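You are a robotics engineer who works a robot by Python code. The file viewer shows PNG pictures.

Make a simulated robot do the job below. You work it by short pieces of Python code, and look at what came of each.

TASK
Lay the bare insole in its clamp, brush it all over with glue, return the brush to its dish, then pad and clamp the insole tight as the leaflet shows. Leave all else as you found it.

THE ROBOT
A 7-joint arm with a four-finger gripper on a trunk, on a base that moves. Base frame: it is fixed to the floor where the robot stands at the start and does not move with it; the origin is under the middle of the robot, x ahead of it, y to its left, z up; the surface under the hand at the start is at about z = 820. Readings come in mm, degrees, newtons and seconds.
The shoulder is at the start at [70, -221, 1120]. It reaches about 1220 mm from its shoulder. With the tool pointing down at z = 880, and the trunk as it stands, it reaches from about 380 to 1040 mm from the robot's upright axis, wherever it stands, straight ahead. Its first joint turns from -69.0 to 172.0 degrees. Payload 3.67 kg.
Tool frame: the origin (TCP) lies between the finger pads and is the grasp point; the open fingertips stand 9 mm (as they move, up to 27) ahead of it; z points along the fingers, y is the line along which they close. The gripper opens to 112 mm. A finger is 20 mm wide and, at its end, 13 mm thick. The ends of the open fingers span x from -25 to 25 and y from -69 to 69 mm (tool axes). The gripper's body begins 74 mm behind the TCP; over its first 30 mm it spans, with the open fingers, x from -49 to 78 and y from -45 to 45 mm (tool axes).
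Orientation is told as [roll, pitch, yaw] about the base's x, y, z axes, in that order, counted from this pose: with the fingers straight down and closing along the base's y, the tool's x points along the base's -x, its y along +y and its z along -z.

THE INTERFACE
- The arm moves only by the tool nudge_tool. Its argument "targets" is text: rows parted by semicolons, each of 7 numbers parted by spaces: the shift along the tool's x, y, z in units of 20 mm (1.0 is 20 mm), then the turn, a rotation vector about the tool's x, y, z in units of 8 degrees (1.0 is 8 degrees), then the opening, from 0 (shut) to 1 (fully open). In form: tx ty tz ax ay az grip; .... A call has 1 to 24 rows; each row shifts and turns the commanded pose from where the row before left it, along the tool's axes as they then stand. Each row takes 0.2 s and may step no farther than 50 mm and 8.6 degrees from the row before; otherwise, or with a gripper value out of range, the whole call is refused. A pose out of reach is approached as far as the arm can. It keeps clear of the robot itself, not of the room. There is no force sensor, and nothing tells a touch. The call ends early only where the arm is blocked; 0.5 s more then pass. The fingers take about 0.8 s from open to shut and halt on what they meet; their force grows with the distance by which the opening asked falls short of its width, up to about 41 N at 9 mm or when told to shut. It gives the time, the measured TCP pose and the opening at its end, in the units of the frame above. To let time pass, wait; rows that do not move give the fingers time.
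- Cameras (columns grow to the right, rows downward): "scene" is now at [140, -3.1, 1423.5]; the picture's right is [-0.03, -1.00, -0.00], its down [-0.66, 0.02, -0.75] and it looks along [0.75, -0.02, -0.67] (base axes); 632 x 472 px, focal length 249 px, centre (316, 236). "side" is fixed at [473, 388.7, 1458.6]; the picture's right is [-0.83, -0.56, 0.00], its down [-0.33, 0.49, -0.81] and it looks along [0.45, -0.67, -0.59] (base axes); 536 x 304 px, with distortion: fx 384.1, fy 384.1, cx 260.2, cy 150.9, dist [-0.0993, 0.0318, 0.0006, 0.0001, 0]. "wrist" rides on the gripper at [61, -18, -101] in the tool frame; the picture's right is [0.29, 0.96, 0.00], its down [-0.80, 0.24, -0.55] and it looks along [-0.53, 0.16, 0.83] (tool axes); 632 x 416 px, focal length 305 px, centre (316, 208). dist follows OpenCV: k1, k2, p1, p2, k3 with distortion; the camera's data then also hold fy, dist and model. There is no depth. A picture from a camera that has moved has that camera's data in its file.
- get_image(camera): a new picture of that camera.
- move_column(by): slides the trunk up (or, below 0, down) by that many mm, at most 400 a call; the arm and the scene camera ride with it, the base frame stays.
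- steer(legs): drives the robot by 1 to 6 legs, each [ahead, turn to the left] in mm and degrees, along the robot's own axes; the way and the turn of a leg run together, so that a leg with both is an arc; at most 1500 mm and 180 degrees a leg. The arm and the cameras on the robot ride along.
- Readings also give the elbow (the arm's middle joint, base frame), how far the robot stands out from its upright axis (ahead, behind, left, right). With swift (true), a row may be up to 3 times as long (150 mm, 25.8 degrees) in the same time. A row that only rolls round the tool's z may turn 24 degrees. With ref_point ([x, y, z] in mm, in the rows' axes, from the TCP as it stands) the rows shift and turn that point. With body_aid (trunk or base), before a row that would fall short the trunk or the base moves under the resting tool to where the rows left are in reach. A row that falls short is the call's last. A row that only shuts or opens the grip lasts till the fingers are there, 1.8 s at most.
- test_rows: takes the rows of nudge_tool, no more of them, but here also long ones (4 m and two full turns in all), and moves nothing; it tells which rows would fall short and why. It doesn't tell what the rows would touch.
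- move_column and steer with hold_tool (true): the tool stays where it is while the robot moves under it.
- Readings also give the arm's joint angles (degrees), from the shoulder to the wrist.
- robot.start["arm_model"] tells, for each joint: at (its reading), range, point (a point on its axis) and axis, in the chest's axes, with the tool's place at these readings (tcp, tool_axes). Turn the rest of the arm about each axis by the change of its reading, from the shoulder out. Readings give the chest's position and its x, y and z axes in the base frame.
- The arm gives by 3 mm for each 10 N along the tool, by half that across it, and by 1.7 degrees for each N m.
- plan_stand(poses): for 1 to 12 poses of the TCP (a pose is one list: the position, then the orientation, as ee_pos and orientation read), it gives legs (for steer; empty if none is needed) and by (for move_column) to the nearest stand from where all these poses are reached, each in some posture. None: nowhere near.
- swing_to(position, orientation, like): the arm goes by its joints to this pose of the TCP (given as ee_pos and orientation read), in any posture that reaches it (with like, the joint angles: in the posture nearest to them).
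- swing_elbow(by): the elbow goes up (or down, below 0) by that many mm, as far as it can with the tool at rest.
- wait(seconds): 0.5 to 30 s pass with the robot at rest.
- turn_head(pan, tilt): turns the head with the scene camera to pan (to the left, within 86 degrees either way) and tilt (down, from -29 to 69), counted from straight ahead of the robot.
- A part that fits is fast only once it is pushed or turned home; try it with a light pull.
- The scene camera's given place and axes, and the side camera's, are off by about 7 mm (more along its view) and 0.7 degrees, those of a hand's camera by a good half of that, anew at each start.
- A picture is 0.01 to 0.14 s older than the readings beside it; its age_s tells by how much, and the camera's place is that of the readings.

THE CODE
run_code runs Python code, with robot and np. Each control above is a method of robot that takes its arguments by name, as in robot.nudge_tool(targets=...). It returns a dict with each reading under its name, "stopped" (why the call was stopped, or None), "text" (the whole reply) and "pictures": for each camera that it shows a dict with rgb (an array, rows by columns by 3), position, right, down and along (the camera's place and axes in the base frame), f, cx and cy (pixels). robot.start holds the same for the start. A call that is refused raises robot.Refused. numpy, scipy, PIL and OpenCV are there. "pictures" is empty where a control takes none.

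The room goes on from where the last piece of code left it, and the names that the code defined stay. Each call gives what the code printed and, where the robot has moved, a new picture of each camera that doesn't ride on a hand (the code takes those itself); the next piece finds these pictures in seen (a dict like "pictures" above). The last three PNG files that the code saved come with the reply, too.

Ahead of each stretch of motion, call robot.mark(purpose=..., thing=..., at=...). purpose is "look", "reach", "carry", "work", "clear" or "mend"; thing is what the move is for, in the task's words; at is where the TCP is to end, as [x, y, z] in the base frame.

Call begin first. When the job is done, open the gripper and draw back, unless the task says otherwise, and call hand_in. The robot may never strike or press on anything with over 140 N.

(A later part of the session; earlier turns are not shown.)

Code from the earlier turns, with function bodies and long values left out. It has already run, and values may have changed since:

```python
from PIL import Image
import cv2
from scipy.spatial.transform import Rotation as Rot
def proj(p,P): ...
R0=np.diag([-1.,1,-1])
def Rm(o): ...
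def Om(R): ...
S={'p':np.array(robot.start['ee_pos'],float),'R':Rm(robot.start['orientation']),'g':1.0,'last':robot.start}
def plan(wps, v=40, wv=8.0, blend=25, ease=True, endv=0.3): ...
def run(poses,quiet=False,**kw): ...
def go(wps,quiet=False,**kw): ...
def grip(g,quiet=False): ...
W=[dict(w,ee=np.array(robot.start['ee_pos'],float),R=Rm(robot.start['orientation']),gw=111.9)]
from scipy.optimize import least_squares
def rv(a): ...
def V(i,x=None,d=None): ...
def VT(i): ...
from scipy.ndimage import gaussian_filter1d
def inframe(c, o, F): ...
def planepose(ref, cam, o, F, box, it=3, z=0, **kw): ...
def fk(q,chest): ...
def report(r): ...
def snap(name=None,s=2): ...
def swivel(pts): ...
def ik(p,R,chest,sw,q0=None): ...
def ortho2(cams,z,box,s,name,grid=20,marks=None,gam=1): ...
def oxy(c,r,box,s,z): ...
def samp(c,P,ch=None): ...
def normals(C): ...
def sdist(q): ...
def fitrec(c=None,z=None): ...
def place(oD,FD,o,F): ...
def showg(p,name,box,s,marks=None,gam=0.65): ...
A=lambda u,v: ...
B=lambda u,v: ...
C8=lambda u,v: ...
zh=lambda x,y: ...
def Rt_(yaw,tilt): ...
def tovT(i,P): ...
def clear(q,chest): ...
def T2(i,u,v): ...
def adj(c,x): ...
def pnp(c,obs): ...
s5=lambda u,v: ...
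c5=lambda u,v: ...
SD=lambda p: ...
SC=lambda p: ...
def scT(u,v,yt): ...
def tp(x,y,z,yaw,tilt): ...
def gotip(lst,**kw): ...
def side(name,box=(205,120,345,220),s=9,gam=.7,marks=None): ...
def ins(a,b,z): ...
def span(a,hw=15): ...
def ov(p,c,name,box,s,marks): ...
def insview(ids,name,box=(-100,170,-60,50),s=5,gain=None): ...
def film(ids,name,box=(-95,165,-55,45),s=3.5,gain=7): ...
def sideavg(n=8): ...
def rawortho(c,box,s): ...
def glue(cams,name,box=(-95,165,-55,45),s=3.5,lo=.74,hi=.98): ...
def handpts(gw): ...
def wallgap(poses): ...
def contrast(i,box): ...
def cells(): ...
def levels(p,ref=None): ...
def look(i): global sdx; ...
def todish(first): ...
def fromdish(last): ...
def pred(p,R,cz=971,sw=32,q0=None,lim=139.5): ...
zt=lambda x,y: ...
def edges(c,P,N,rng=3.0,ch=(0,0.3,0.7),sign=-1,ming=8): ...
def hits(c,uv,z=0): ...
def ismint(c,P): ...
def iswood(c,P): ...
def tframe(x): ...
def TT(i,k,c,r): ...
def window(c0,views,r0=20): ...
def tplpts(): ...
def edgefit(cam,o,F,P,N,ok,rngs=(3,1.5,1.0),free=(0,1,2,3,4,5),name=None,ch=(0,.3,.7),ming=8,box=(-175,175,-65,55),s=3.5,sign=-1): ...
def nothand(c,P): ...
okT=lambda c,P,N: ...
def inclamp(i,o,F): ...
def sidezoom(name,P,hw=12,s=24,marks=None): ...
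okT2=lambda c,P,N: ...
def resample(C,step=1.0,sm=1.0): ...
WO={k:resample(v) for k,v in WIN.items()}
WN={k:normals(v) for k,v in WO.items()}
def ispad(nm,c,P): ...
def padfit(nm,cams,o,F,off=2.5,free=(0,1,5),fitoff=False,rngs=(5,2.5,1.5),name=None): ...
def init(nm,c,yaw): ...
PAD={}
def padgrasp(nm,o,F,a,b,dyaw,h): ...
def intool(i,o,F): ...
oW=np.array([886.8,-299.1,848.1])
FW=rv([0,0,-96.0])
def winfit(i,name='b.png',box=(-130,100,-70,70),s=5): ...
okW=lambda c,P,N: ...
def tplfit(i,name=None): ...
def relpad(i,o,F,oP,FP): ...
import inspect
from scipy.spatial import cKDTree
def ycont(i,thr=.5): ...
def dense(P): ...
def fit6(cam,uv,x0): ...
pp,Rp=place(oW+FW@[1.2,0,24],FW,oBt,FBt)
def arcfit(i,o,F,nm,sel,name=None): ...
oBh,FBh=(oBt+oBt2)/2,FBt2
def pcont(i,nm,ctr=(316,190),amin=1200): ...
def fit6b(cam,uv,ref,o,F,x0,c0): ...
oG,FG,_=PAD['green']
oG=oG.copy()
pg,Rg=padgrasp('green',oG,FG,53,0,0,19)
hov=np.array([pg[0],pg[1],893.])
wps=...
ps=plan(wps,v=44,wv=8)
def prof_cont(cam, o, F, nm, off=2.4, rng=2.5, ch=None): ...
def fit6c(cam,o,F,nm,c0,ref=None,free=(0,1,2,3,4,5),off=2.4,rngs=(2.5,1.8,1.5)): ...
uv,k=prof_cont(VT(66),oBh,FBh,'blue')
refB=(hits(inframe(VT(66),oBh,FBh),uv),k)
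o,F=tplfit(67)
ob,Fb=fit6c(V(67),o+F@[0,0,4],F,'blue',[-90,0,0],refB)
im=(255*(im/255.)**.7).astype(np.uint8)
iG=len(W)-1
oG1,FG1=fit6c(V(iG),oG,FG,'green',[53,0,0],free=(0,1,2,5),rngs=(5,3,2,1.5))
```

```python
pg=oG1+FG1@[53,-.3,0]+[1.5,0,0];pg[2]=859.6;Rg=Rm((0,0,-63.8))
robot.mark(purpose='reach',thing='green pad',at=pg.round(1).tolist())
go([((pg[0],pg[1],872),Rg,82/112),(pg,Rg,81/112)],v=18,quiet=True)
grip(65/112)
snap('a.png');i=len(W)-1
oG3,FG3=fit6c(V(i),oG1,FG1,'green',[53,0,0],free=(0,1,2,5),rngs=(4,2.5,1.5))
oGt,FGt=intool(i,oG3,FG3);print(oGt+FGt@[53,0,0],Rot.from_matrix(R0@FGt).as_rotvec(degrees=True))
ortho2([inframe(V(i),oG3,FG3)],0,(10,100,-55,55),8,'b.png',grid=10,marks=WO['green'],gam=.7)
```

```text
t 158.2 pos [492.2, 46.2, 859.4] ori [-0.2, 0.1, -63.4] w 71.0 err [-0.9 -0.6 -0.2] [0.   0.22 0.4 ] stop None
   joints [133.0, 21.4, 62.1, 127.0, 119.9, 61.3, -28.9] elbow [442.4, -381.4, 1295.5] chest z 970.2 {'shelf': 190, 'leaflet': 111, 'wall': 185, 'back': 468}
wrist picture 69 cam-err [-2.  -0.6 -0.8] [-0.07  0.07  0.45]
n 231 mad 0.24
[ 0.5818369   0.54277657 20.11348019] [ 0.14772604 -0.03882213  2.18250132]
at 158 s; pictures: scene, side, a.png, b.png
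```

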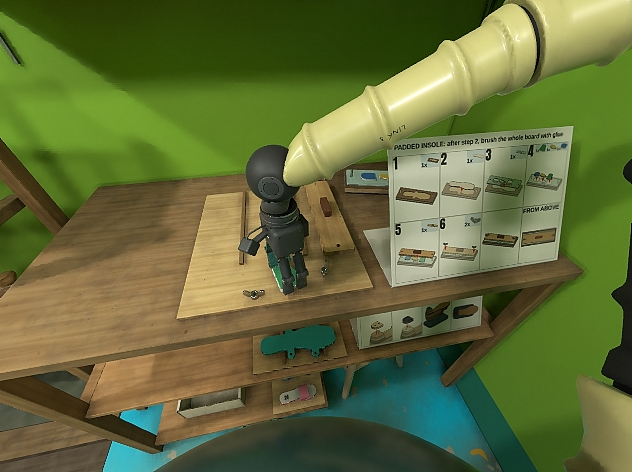

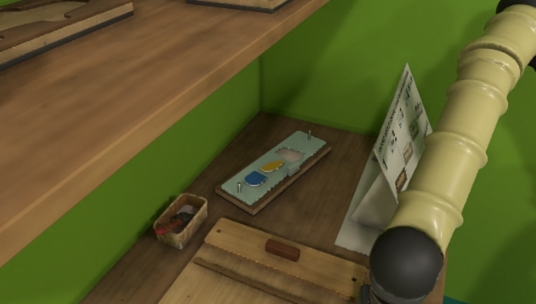

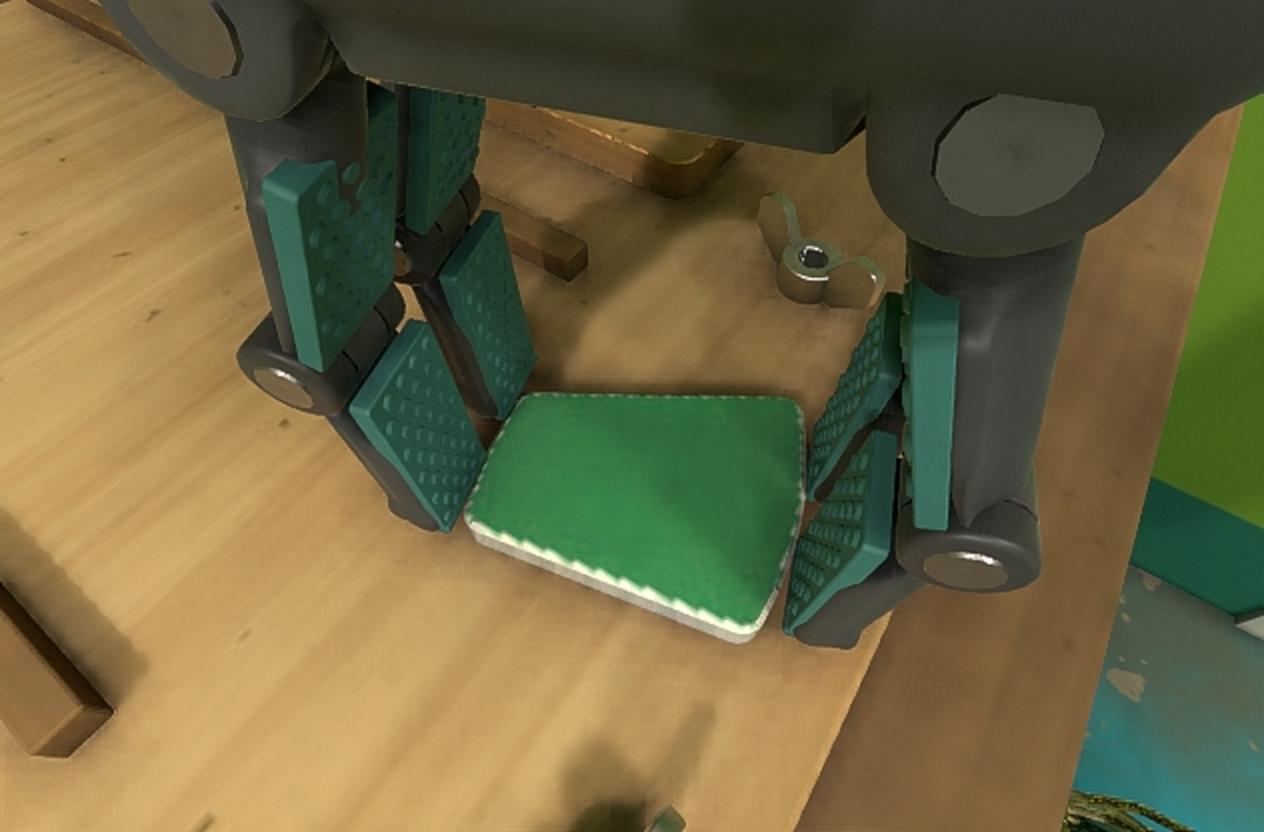

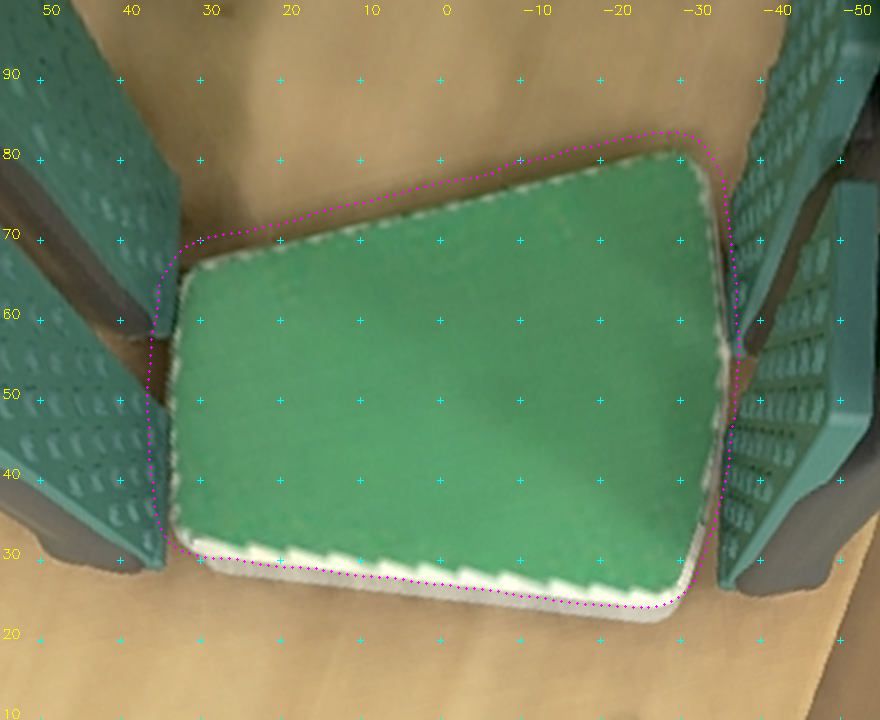

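```python
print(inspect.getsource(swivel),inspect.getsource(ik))
L=S['last'];qj=np.array(L['joint angles'],float);ch=np.array(L['chest position'],float)
try: sw=swivel(qj,ch)
except Exception as e: sw=swivel(qj)
print(sw)
pp,Rp=place(oW+FW@[.8,0,24],FW,oGt,FGt);print(pp,Om(Rp))
for s_ in (sw,55,50,45,40):
    print(s_,pred(pp-[0,0,19],Rp,sw=s_),pred([760,-200,922],Rp,sw=s_)[2])
```

```text
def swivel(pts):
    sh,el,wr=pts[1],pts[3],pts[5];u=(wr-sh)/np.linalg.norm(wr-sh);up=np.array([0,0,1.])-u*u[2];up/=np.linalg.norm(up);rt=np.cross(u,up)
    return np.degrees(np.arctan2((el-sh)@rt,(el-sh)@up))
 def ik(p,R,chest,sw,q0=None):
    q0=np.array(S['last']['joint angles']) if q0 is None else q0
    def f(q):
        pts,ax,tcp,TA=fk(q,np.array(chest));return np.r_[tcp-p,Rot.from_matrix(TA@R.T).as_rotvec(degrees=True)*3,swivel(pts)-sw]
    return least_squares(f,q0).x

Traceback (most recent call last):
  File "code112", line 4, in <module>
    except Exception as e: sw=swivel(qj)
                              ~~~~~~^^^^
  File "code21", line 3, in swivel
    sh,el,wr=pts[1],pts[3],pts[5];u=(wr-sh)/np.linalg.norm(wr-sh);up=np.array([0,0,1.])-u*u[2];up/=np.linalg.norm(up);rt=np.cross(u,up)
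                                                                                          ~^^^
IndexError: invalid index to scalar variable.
at 158 s; pictures: none, as the robot has not moved
```

```python
def cursw():
    L=S['last'];return swivel(fk(np.array(L['joint angles'],float),np.array(L['chest position'],float))[0])
sw=cursw();print(sw, L['chest position'])
for nm,qq in dict(blue=[119.9,28.9,52.1,75.3,121.4,77.4,-51.0],yel=[127.2,31.2,40.0,79.7,127.9,72.0,-145.8],bluetray=[132.7,3.4,43.9,85.7,142.9,63.6,50.4]).items(): print(nm,swivel(fk(np.array(qq),ch)[0]))
pp,Rp=place(oW+FW@[.8,0,24],FW,oGt,FGt);print(pp,Om(Rp))
for s_ in (sw,55,50,45,40):
    print(s_,pred(pp-[0,0,19],Rp,sw=s_),pred([760,-150,922],Rp,sw=s_)[2])
```

```text
51.36470837830742 [1.3, -0.5, 970.2]
blue 57.3107878702733
yel 49.54549647500911
bluetray 33.20146067733578
[ 880.60608463 -353.12386541  892.21444927] [-1.48429647e-01  3.59994618e-02 -9.81825492e+01]
51.36470837830742 ([127, 35, 39, 76, 126, 74, -60], np.float64(51.36470837830742), {'shelf': 127, 'leaflet': 34, 'wall': 48, 'back': 147}) {'shelf': 97, 'leaflet': 73, 'wall': 101, 'back': 235}
55 ([125, 37, 43, 76, 123, 76, -58], 55, {'shelf': 134, 'leaflet': 26, 'wall': 36, 'back': 147}) {'shelf': 102, 'leaflet': 67, 'wall': 86, 'back': 235}
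50 ([127, 35, 38, 76, 128, 73, -60], 50, {'shelf': 125, 'leaflet': 37, 'wall': 53, 'back': 147}) {'shelf': 95, 'leaflet': 74, 'wall': 106, 'back': 235}
45 ([129, 32, 32, 76, 132, 71, -62], 45, {'shelf': 115, 'leaflet': 46, 'wall': 71, 'back': 147}) {'shelf': 89, 'leaflet': 80, 'wall': 129, 'back': 235}
40 ([131, 30, 27, 76, 137, 68, -65], 40, {'shelf': 107, 'leaflet': 55, 'wall': 91, 'back': 147}) {'shelf': 83, 'leaflet': 85, 'wall': 153, 'back': 235}
at 158 s; pictures: none, as the robot has not moved
```

```python
robot.mark(purpose='carry',thing='green pad',at=(pp-[0,0,19]).round(1).tolist())
go([((S['p'][0],S['p'][1],885),None,None),((S['p'][0]+10,S['p'][1]-3,905),None,None)],v=25)
snap('a.png');i=len(W)-1
og,Fg=fit6c(VT(i),oGt,FGt,'green',[53,0,0],free=(0,1,2,5),rngs=(3,2.5,2))
print(og+Fg@[53,0,0],Rot.from_matrix(R0@Fg).as_rotvec(degrees=True))
for j in (69,i):
    uv,k=prof_cont(VT(j),oGt,FGt,'green',rng=3);P=WO['green']-WN['green']*2.4;N=WN['green'];d=((hits(inframe(VT(j),oGt,FGt),uv)-P)*N).sum(1)
    print([np.round(np.median(d[k&(N[:,ax]*sg>.85)]),2) for ax,sg in((0,1),(0,-1),(1,1),(1,-1))])
```

```text
t 159.1 pos [500.6, 44.3, 906.0] ori [-0.2, 0.1, -63.4] w 71.0 err [-2.5  0.5  1. ] [0.   0.22 0.4 ] stop None
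   joints [135.0, 23.2, 64.7, 124.5, 124.0, 65.9, -32.2] elbow [429.0, -397.9, 1306.2] chest z 971.2 {'shelf': 192, 'leaflet': 132, 'wall': 173, 'back': 461}
wrist picture 70 cam-err [-2.8 -0.3  1.3] [-0.07  0.17  0.28]
n 231 mad 0.3
[ 0.49123605  0.25782957 20.46909243] [ 0.1476758  -0.03901797  2.33418049]
[np.float64(-0.0), np.float64(0.1), np.float64(-0.7), np.float64(-0.1)]
[np.float64(-0.1), np.float64(0.0), np.float64(-0.45), np.float64(0.2)]
at 159 s; pictures: scene, side, a.png
```

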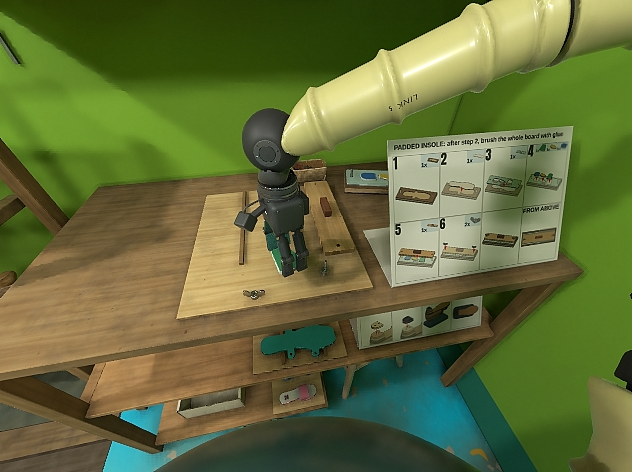

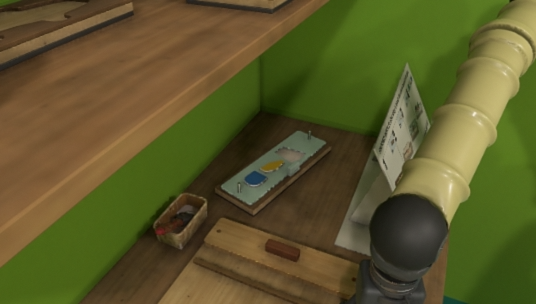

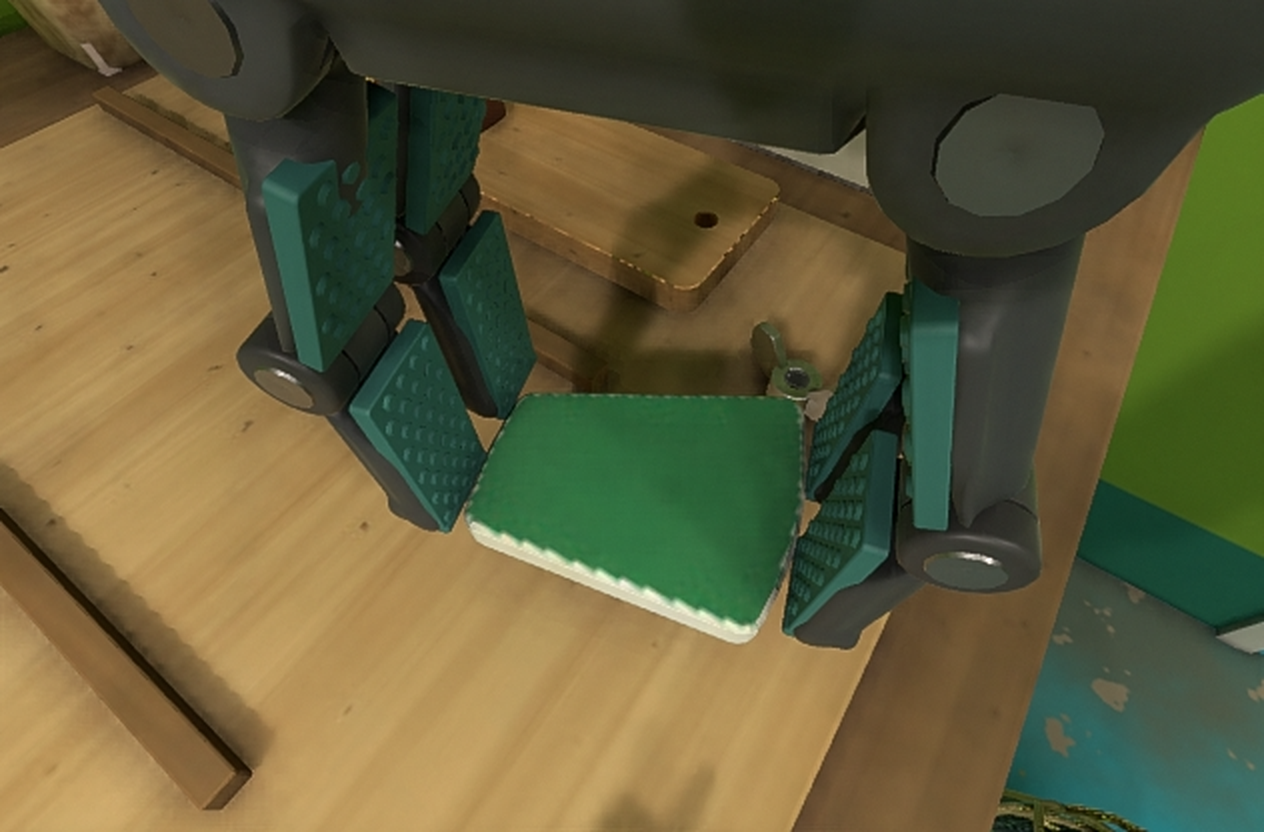

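```python
oGt,FGt=og,Fg
pp,Rp=place(oW+FW@[.8,0,24],FW,oGt,FGt);print(pp,Om(Rp))
wps=[((560,25,920),(0,0,-67),None),((740,-45,923),(0,0,-80),None),((850,-250,921),(0,0,-93),None),((pp[0]-3,pp[1]+10,912),Rp,None),(pp,Rp,None)]
ps=plan(wps,v=44,wv=8,blend=60)
print(len(ps),wallgap(ps).min(),min(pred(p,R,sw=57)[2]['leaflet'] for p,R,g in ps))
run(ps)
snap('a.png');i=len(W)-1
print(cursw())
o,F=tplfit(i)
op,Fp=relpad(i,o,F,oGt,FGt);print((op+Fp@[53,0,0]-[53,0,0]).round(2),Rot.from_matrix(Fp).as_euler('xyz',degrees=True).round(2))
winfit(i,'b.png',box=(-40,150,-60,60),s=6)
```

```text
[ 880.90066215 -353.07436616  892.56937898] [-1.48429647e-01  3.59994618e-02 -9.83342285e+01]
16 135.0 36
t 162.7 pos [880.4, -351.4, 890.1] ori [-0.2, 0.0, -98.0] w 71.0 err [-0.5  1.7 -2.5] [-0.03  0.06  0.33] stop None
   joints [123.1, 38.8, 49.2, 76.1, 119.3, 79.9, -56.6] elbow [437.2, -526.8, 1178.3] chest z 971.7 {'shelf': 130, 'leaflet': 29, 'wall': 24, 'back': 148}
wrist picture 71 cam-err [-2.7  0.6 -1. ] [-0.16 -0.05  0.23]
60.51867442632025
n 39 mad 0.01 sd [0.29 0.11 0.21 0.04]
template in view [ 886.17 -299.15  847.59] -96.01
[-0.25 -1.06 22.76] [ 0.01 -0.09  0.3 ]
at 163 s; pictures: scene, side, a.png, b.png
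```

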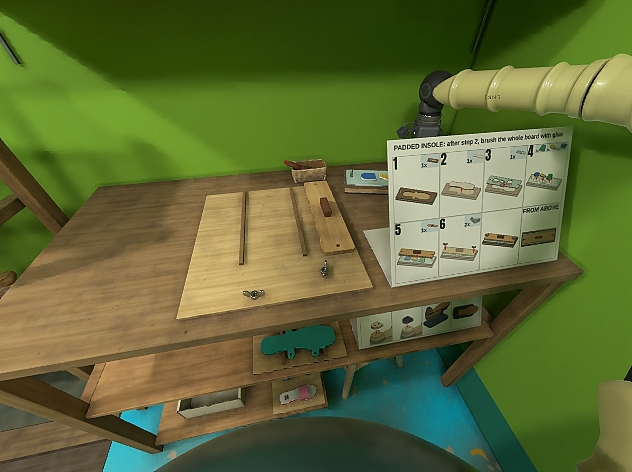

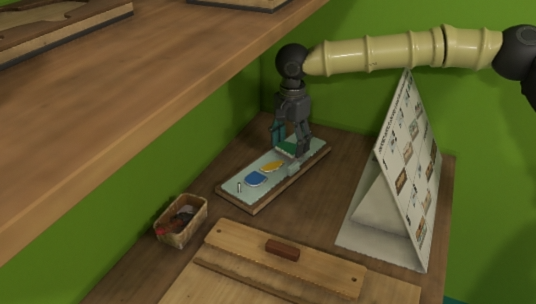

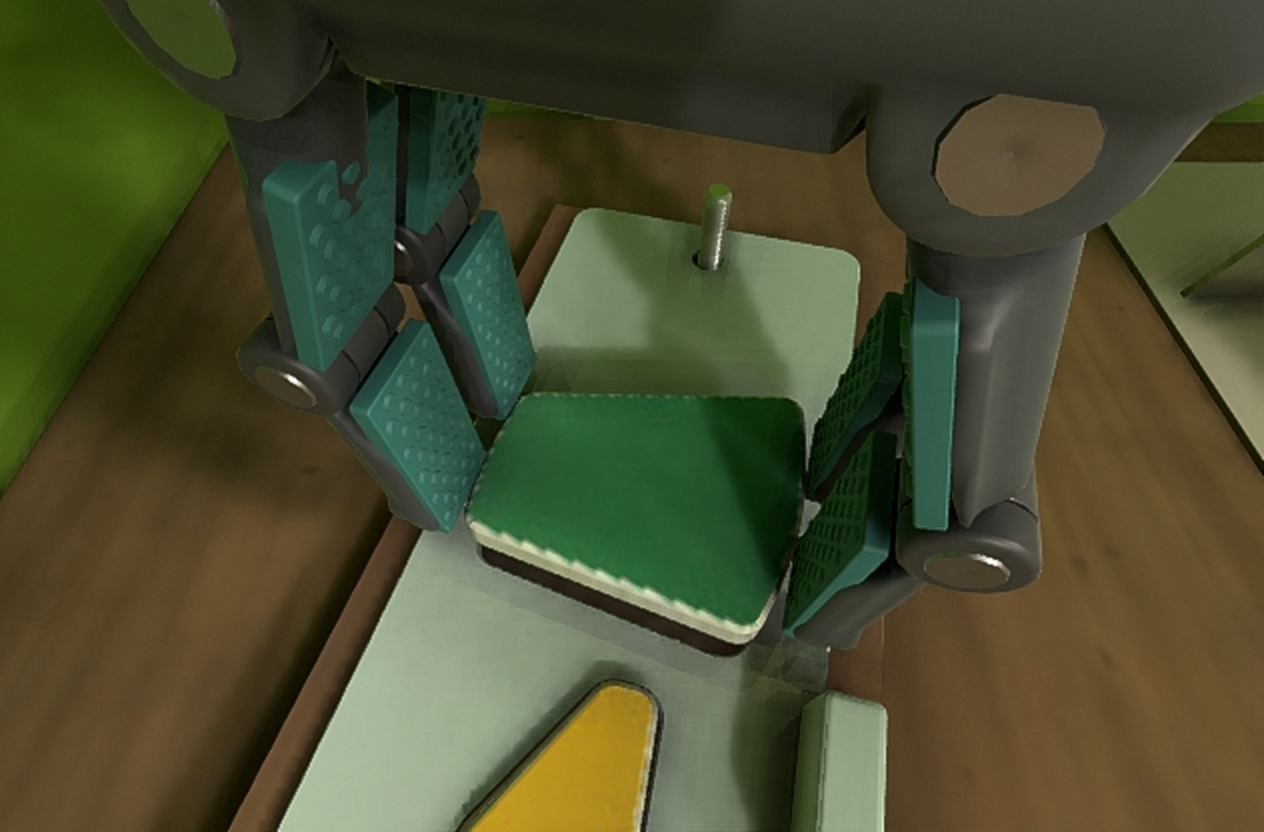

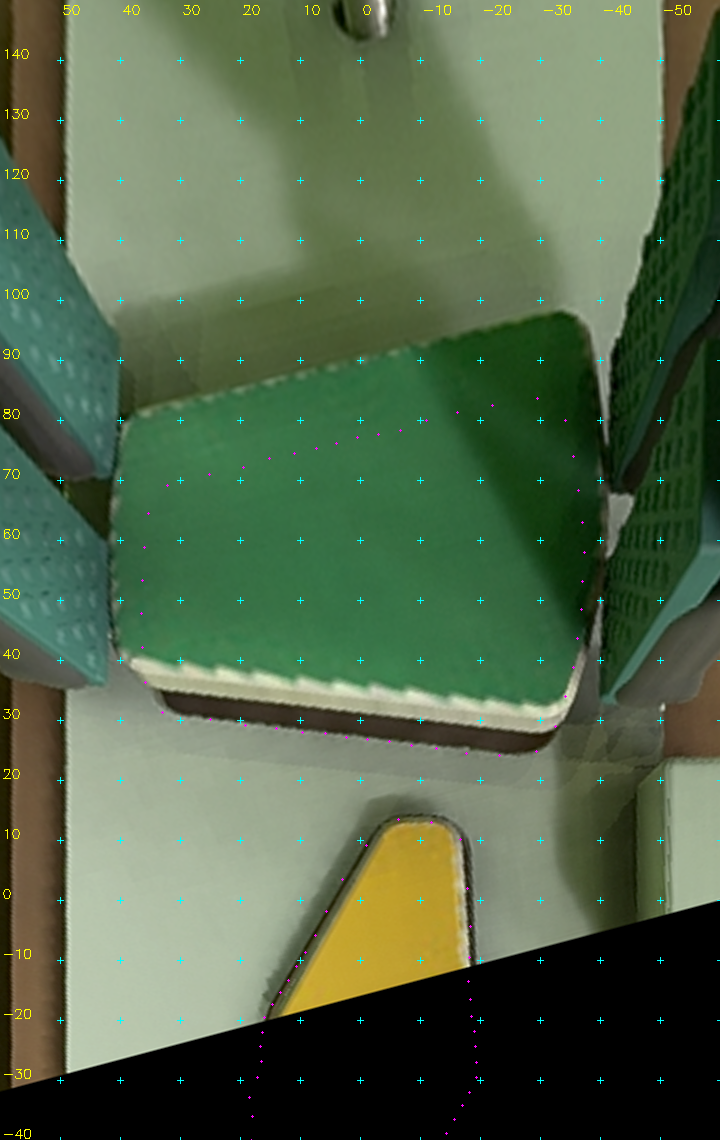

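```python
r=robot.swing_elbow(by=55);S['last']=r;report(r)
snap();i=len(W)-1
o,F=tplfit(i)
selG=(WN['green'][:,0]<-.3)&(WO['green'][:,0]<34)
x=arcfit(i,o,F,'green',selG)
op,Fp=relpad(i,o,F,oGt,FGt);e=(op+Fp@[53,0,0]-[53,0,0]);ey=Rot.from_matrix(Fp).as_euler('xyz',degrees=True);print(e.round(2),ey.round(2))
ortho2([inframe(V(i),o,F)],0,(5,50,-50,50),12,'b.png',grid=10,marks=np.r_[WO['green'],WO['yellow']],gam=.7)
ortho2([inframe(VT(i),oGt,FGt)],-7.7,(15,50,-50,50),12,'c.png',grid=10,marks=WO['green'],gam=.7)
```

```text
t 163.8 pos [880.6, -351.6, 889.9] ori [-0.2, 0.1, -98.0] w 71.0 err [-0.3  1.5 -2.7] [0.07 0.04 0.33] stop None
   joints [130.7, 31.5, 31.8, 76.1, 133.3, 71.6, -62.9] elbow [436.0, -475.7, 1241.5] chest z 970.3 {'shelf': 102, 'leaflet': 60, 'wall': 76, 'back': 148}
wrist picture 72 cam-err [-2.5  0.4 -1.2] [-0.1  -0.05  0.22]
n 42 mad 0.02 sd [0.28 0.11 0.21 0.04]
template in view [ 886.23 -299.07  847.5 ] -96.02
n 77 window shift [ 0.34 -0.48] res [-0.5 -0.   0.  -0.1  0.1 -0.2 -0.   0.1  0.  -0.   0.3  0.1  0.2  0.1
 -0.   0.  -0.2 -0.1 -0.7 -0.1 -0.  -0.1 -0.  -0.1 -1.5 -1. ]
[-1.000e-02 -8.800e-01  2.266e+01] [ 0.01 -0.01  0.3 ]
at 164 s; pictures: scene, side, b.png, c.png
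```

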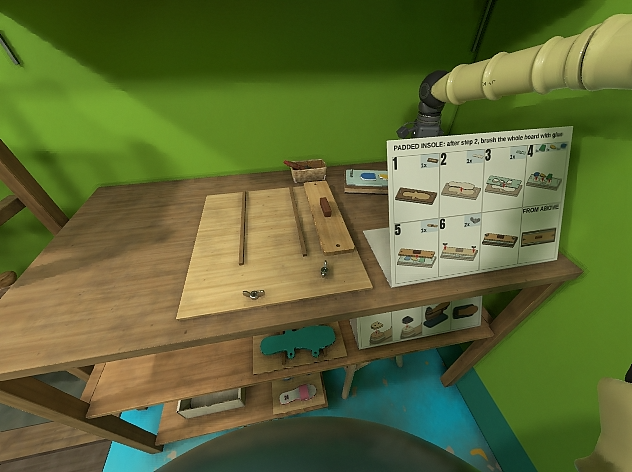

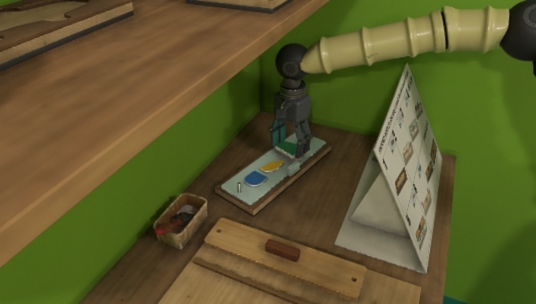

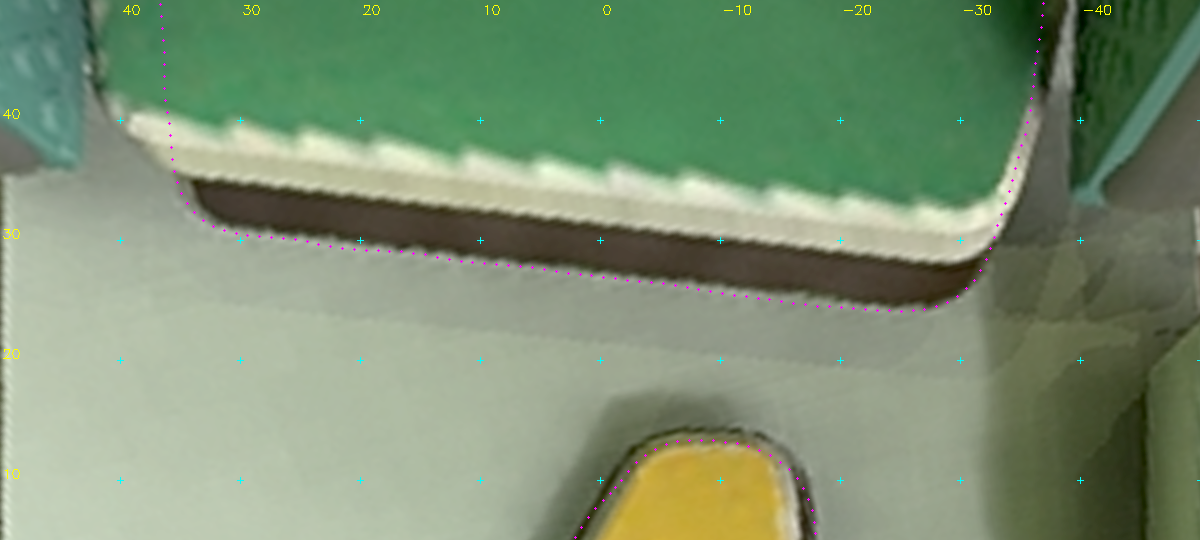

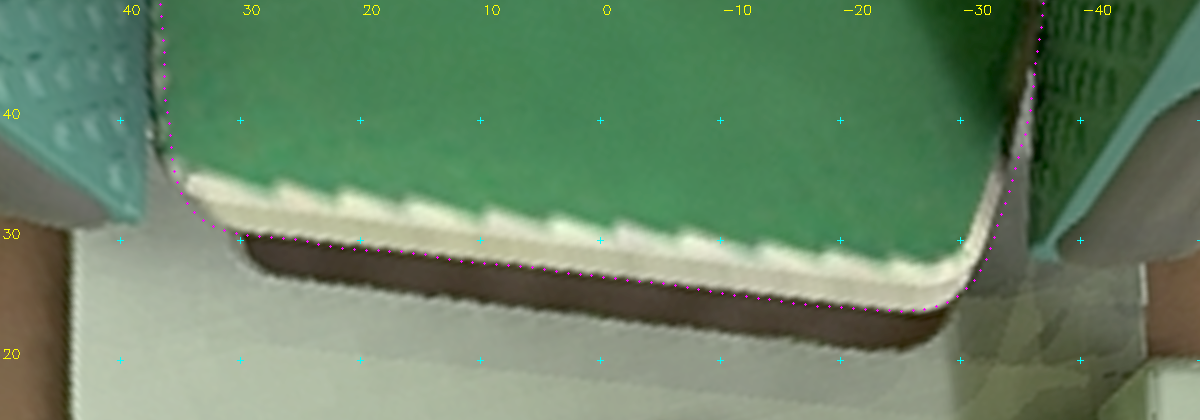

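```python
q=S['p']+FW@np.array([1.0,.4,-13.0]);Rq=rv([0,0,-.25])@S['R']
go([(q,Rq,None)],v=6)
snap('a.png');i=len(W)-1
o,F=tplfit(i);x=arcfit(i,o,F,'green',selG)
op,Fp=relpad(i,o,F,oGt,FGt);e=(op+Fp@[53,0,0]-[53,0,0]);ey=Rot.from_matrix(Fp).as_euler('xyz',degrees=True);print(e.round(2),ey.round(2))
ortho2([inframe(V(i),o,F)],0,(5,70,-50,50),12,'b.png',grid=10,marks=np.r_[WO['green'],WO['yellow']],gam=.7)
```

```text
t 164.8 pos [881.4, -352.7, 879.2] ori [-0.2, 0.0, -98.5] w 71.0 err [ 0.2  1.4 -0.4] [-0.03  0.06  0.08] stop None
   joints [129.9, 31.7, 31.7, 76.3, 133.0, 70.8, -62.3] elbow [438.6, -479.3, 1235.8] chest z 970.2 {'shelf': 111, 'leaflet': 51, 'wall': 74, 'back': 148}
wrist picture 73 cam-err [-0.8  1.  -2.3] [-0.2   0.02  0.07]
n 32 mad 0.02 sd [0.29 0.1  0.17 0.04]
template in view [ 886.87 -298.77  847.63] -95.9
n 77 window shift [ 0.33 -0.4 ] res [ 0.7 -0.1  0.  -0.  -0.1 -0.1 -0.2  0.3 -0.   0.1  0.2  0.2 -0.  -0.
  0.2 -0.1 -0.  -0.2 -0.2 -0.1  0.1  0.2  0.  -0.   0.  -0.1]
[ 1.02 -0.18 10.13] [-0.02 -0.12 -0.28]
at 165 s; pictures: scene, side, a.png, b.png
```

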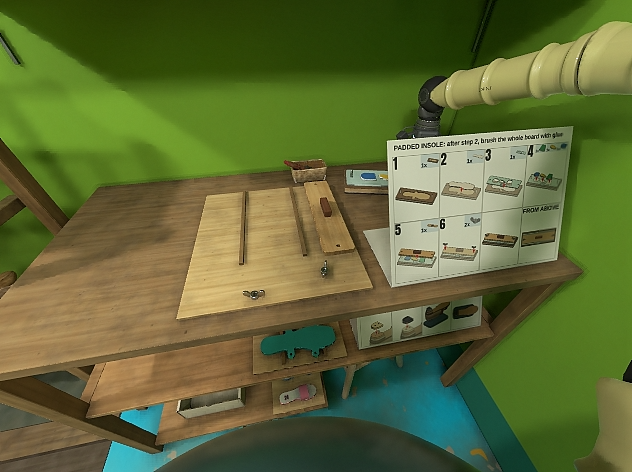

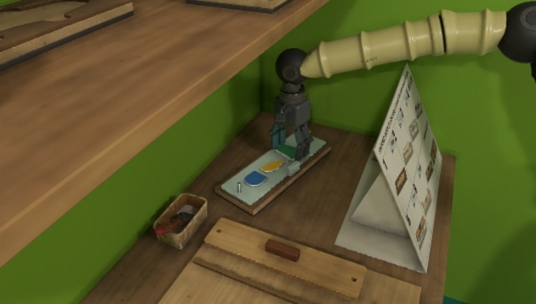

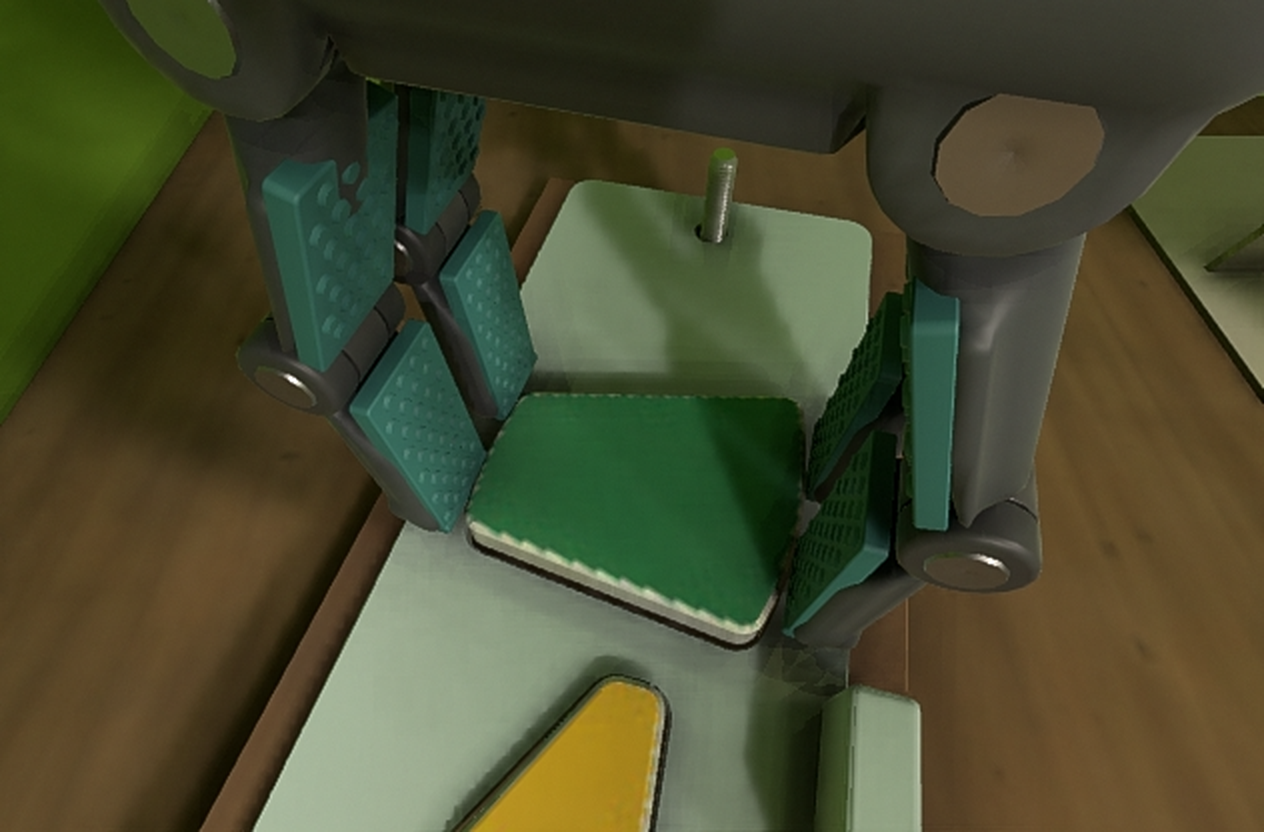

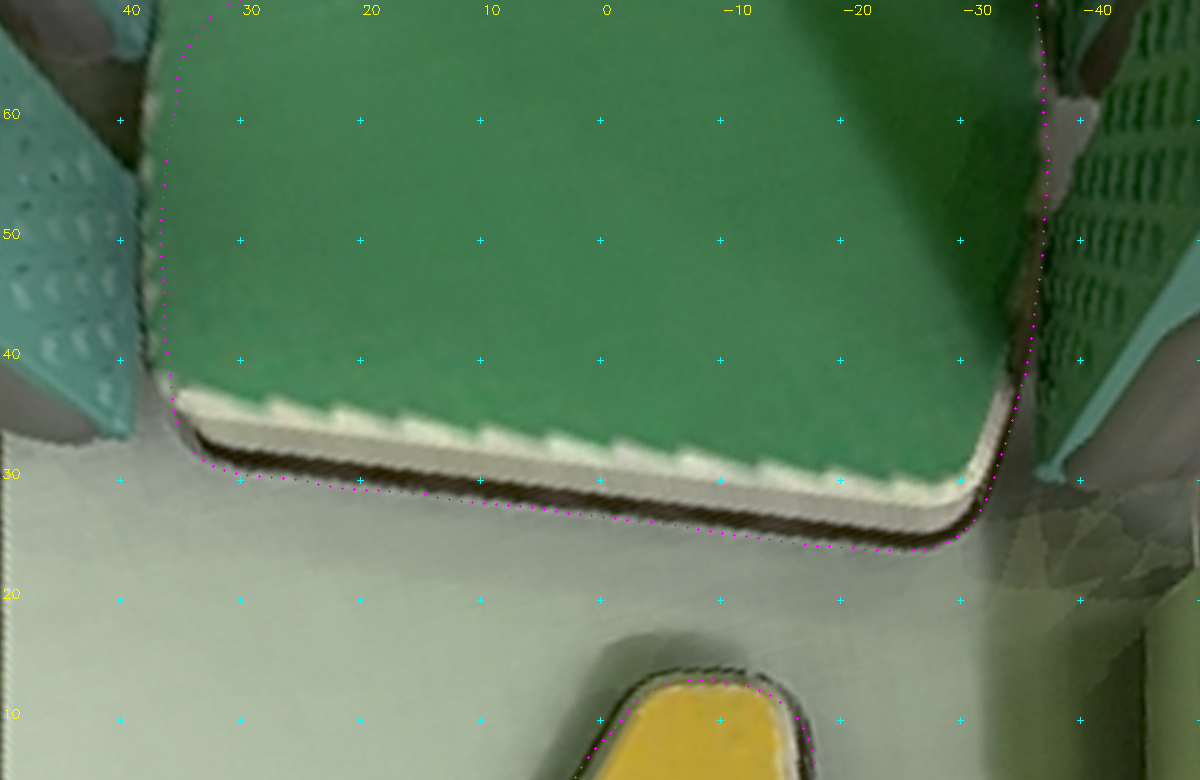

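```python
q0=S['p'].copy()
run([(q0+FW@np.array([0,-.25,-1.5]),S['R'],S['g']),(q0+FW@np.array([0,-.25,-3.5]),S['R'],S['g']),(q0+FW@np.array([0,-.25,-5.5]),S['R'],S['g'])])
snap('a.png');i=len(W)-1
o,F=tplfit(i)
op,Fp=relpad(i,o,F,oGt,FGt);e=(op+Fp@[53,0,0]-[53,0,0]);ey=Rot.from_matrix(Fp).as_euler('xyz',degrees=True);print(e.round(2),ey.round(2))
ortho2([inframe(V(i),o,F)],0,(5,70,-50,50),12,'b.png',grid=10,marks=np.r_[WO['green'],WO['yellow']],gam=.7)
```

```text
t 165.8 pos [879.9, -353.1, 871.9] ori [-0.1, 0.0, -98.5] w 71.0 err [-1.   1.  -2.2] [-0.04 -0.04  0.08] stop None
   joints [129.7, 31.9, 31.7, 76.7, 132.7, 70.2, -62.1] elbow [434.4, -482.2, 1238.5] chest z 970.2 {'shelf': 114, 'leaflet': 47, 'wall': 72, 'back': 149}
wrist picture 74 cam-err [-2.  -0.4 -2. ] [-0.18 -0.08  0.01]
n 32 mad 0.03 sd [0.28 0.11 0.17 0.05]
template in view [ 886.   -299.39  847.32] -95.98
[ 1.34 -0.61  4.19] [ 0.07 -0.11 -0.23]
at 166 s; pictures: scene, side, a.png, b.png
```

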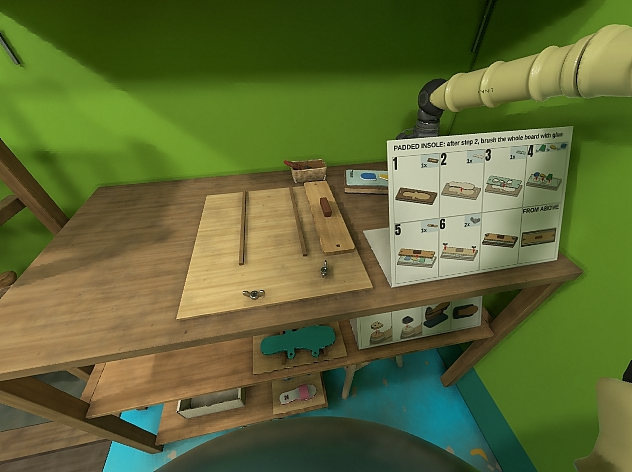

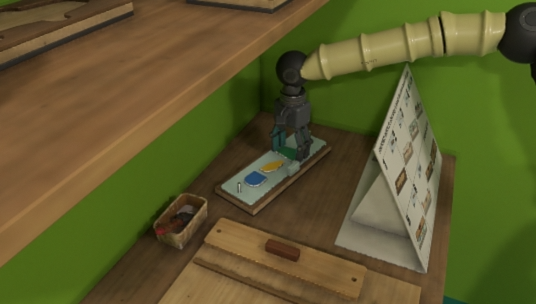

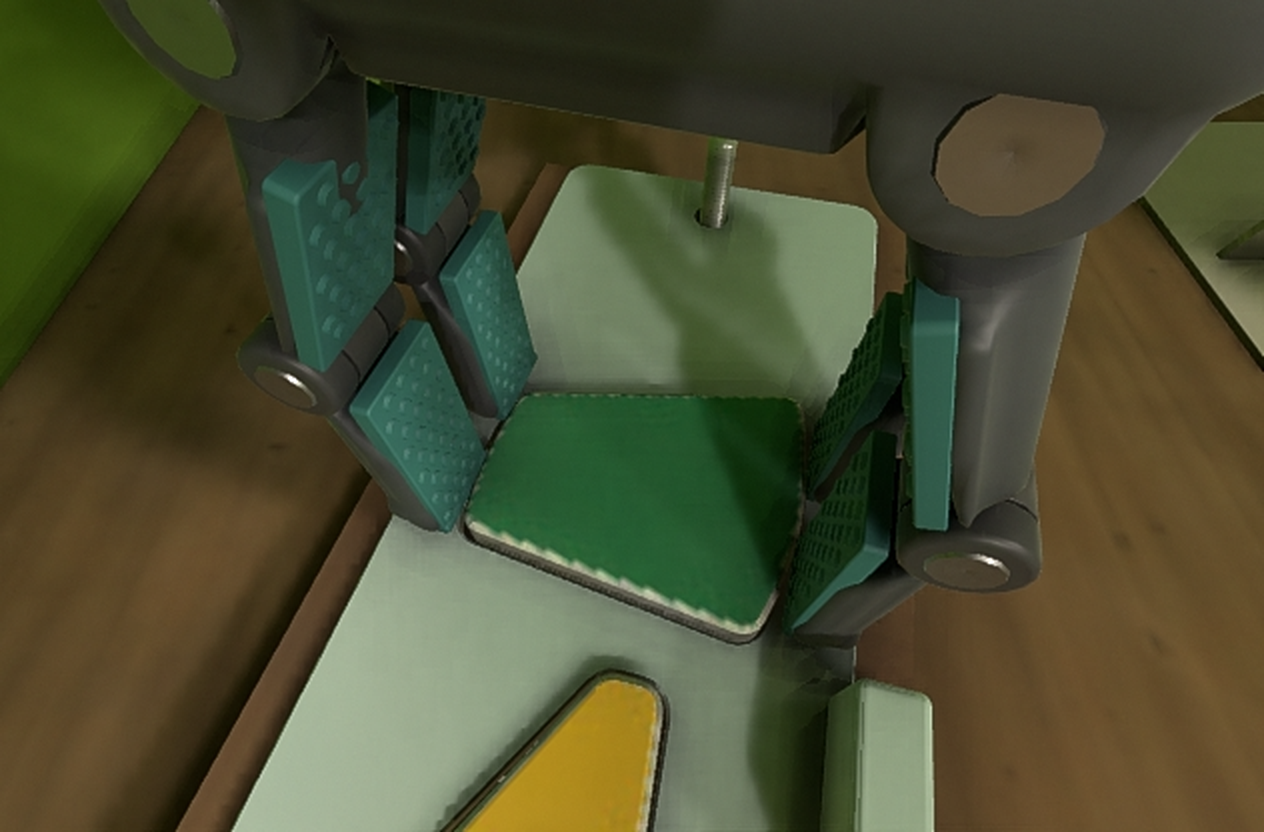

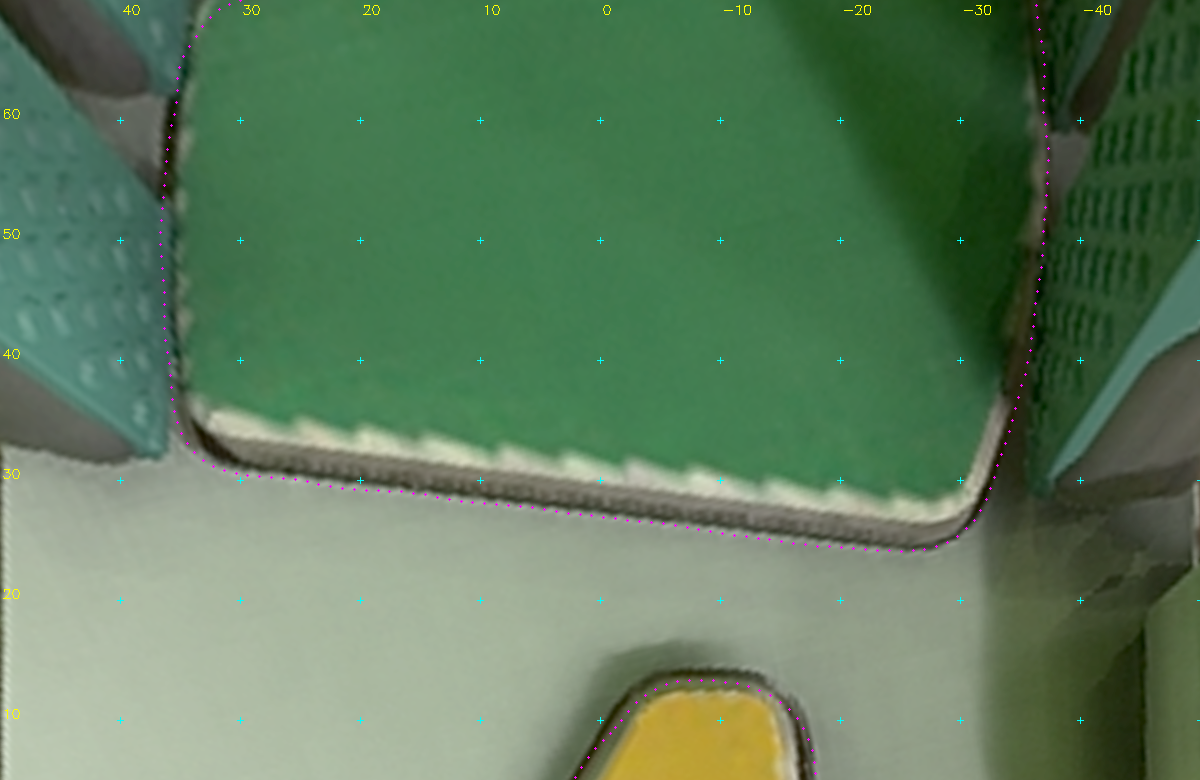

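```python
q0=S['p'].copy()
robot.mark(purpose='clear',thing='green pad',at=[876,-335,918])
run([(q0,S['R'],79/112)],quiet=True)
go([((q0[0],q0[1],897),None,None),((876,-335,918),None,None)],v=25)
snap('a.png');i=len(W)-1
o,F=tplfit(i)
uv,k=prof_cont(VT(74),oGt,FGt,'green');refG=(hits(inframe(VT(74),oGt,FGt),uv),k)
ob,Fb=fit6c(V(i),o+F@[1,0,4],F,'green',[53,0,0],refG)
print((F.T@(ob+Fb@[53,0,0]-o)).round(2),Rot.from_matrix(F.T@Fb).as_rotvec(degrees=True).round(2))
ps_=[robot.get_image(camera='scene')['pictures']['scene'] for _ in range(8)]
im=np.mean([q['rgb'] for q in ps_],0).astype(np.uint8)
Image.fromarray(im).crop((382,120,580,292)).resize((1386,1204),Image.LANCZOS).save('b.png')
```

```text
t 167.5 pos [877.3, -333.5, 914.4] ori [-0.1, 0.0, -98.5] w 79.1 err [ 1.3  1.5 -3.6] [-0.04 -0.04  0.08] stop None
   joints [132.0, 31.0, 33.0, 76.6, 133.5, 73.2, -61.0] elbow [430.8, -471.5, 1254.1] chest z 970.2 {'shelf': 87, 'leaflet': 76, 'wall': 82, 'back': 150}
wrist picture 75 cam-err [-1.8 -0.  -2.6] [-0.19 -0.11  0.05]
n 57 mad 0.09 sd [20.    0.06  0.12  0.03]
template in view [ 886.81 -298.81  847.53] -95.96
n 229 mad 0.1
[54.76 -0.48  3.82] [-0.06  0.03 -0.17]
at 168 s; pictures: scene, side, a.png, b.png
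```

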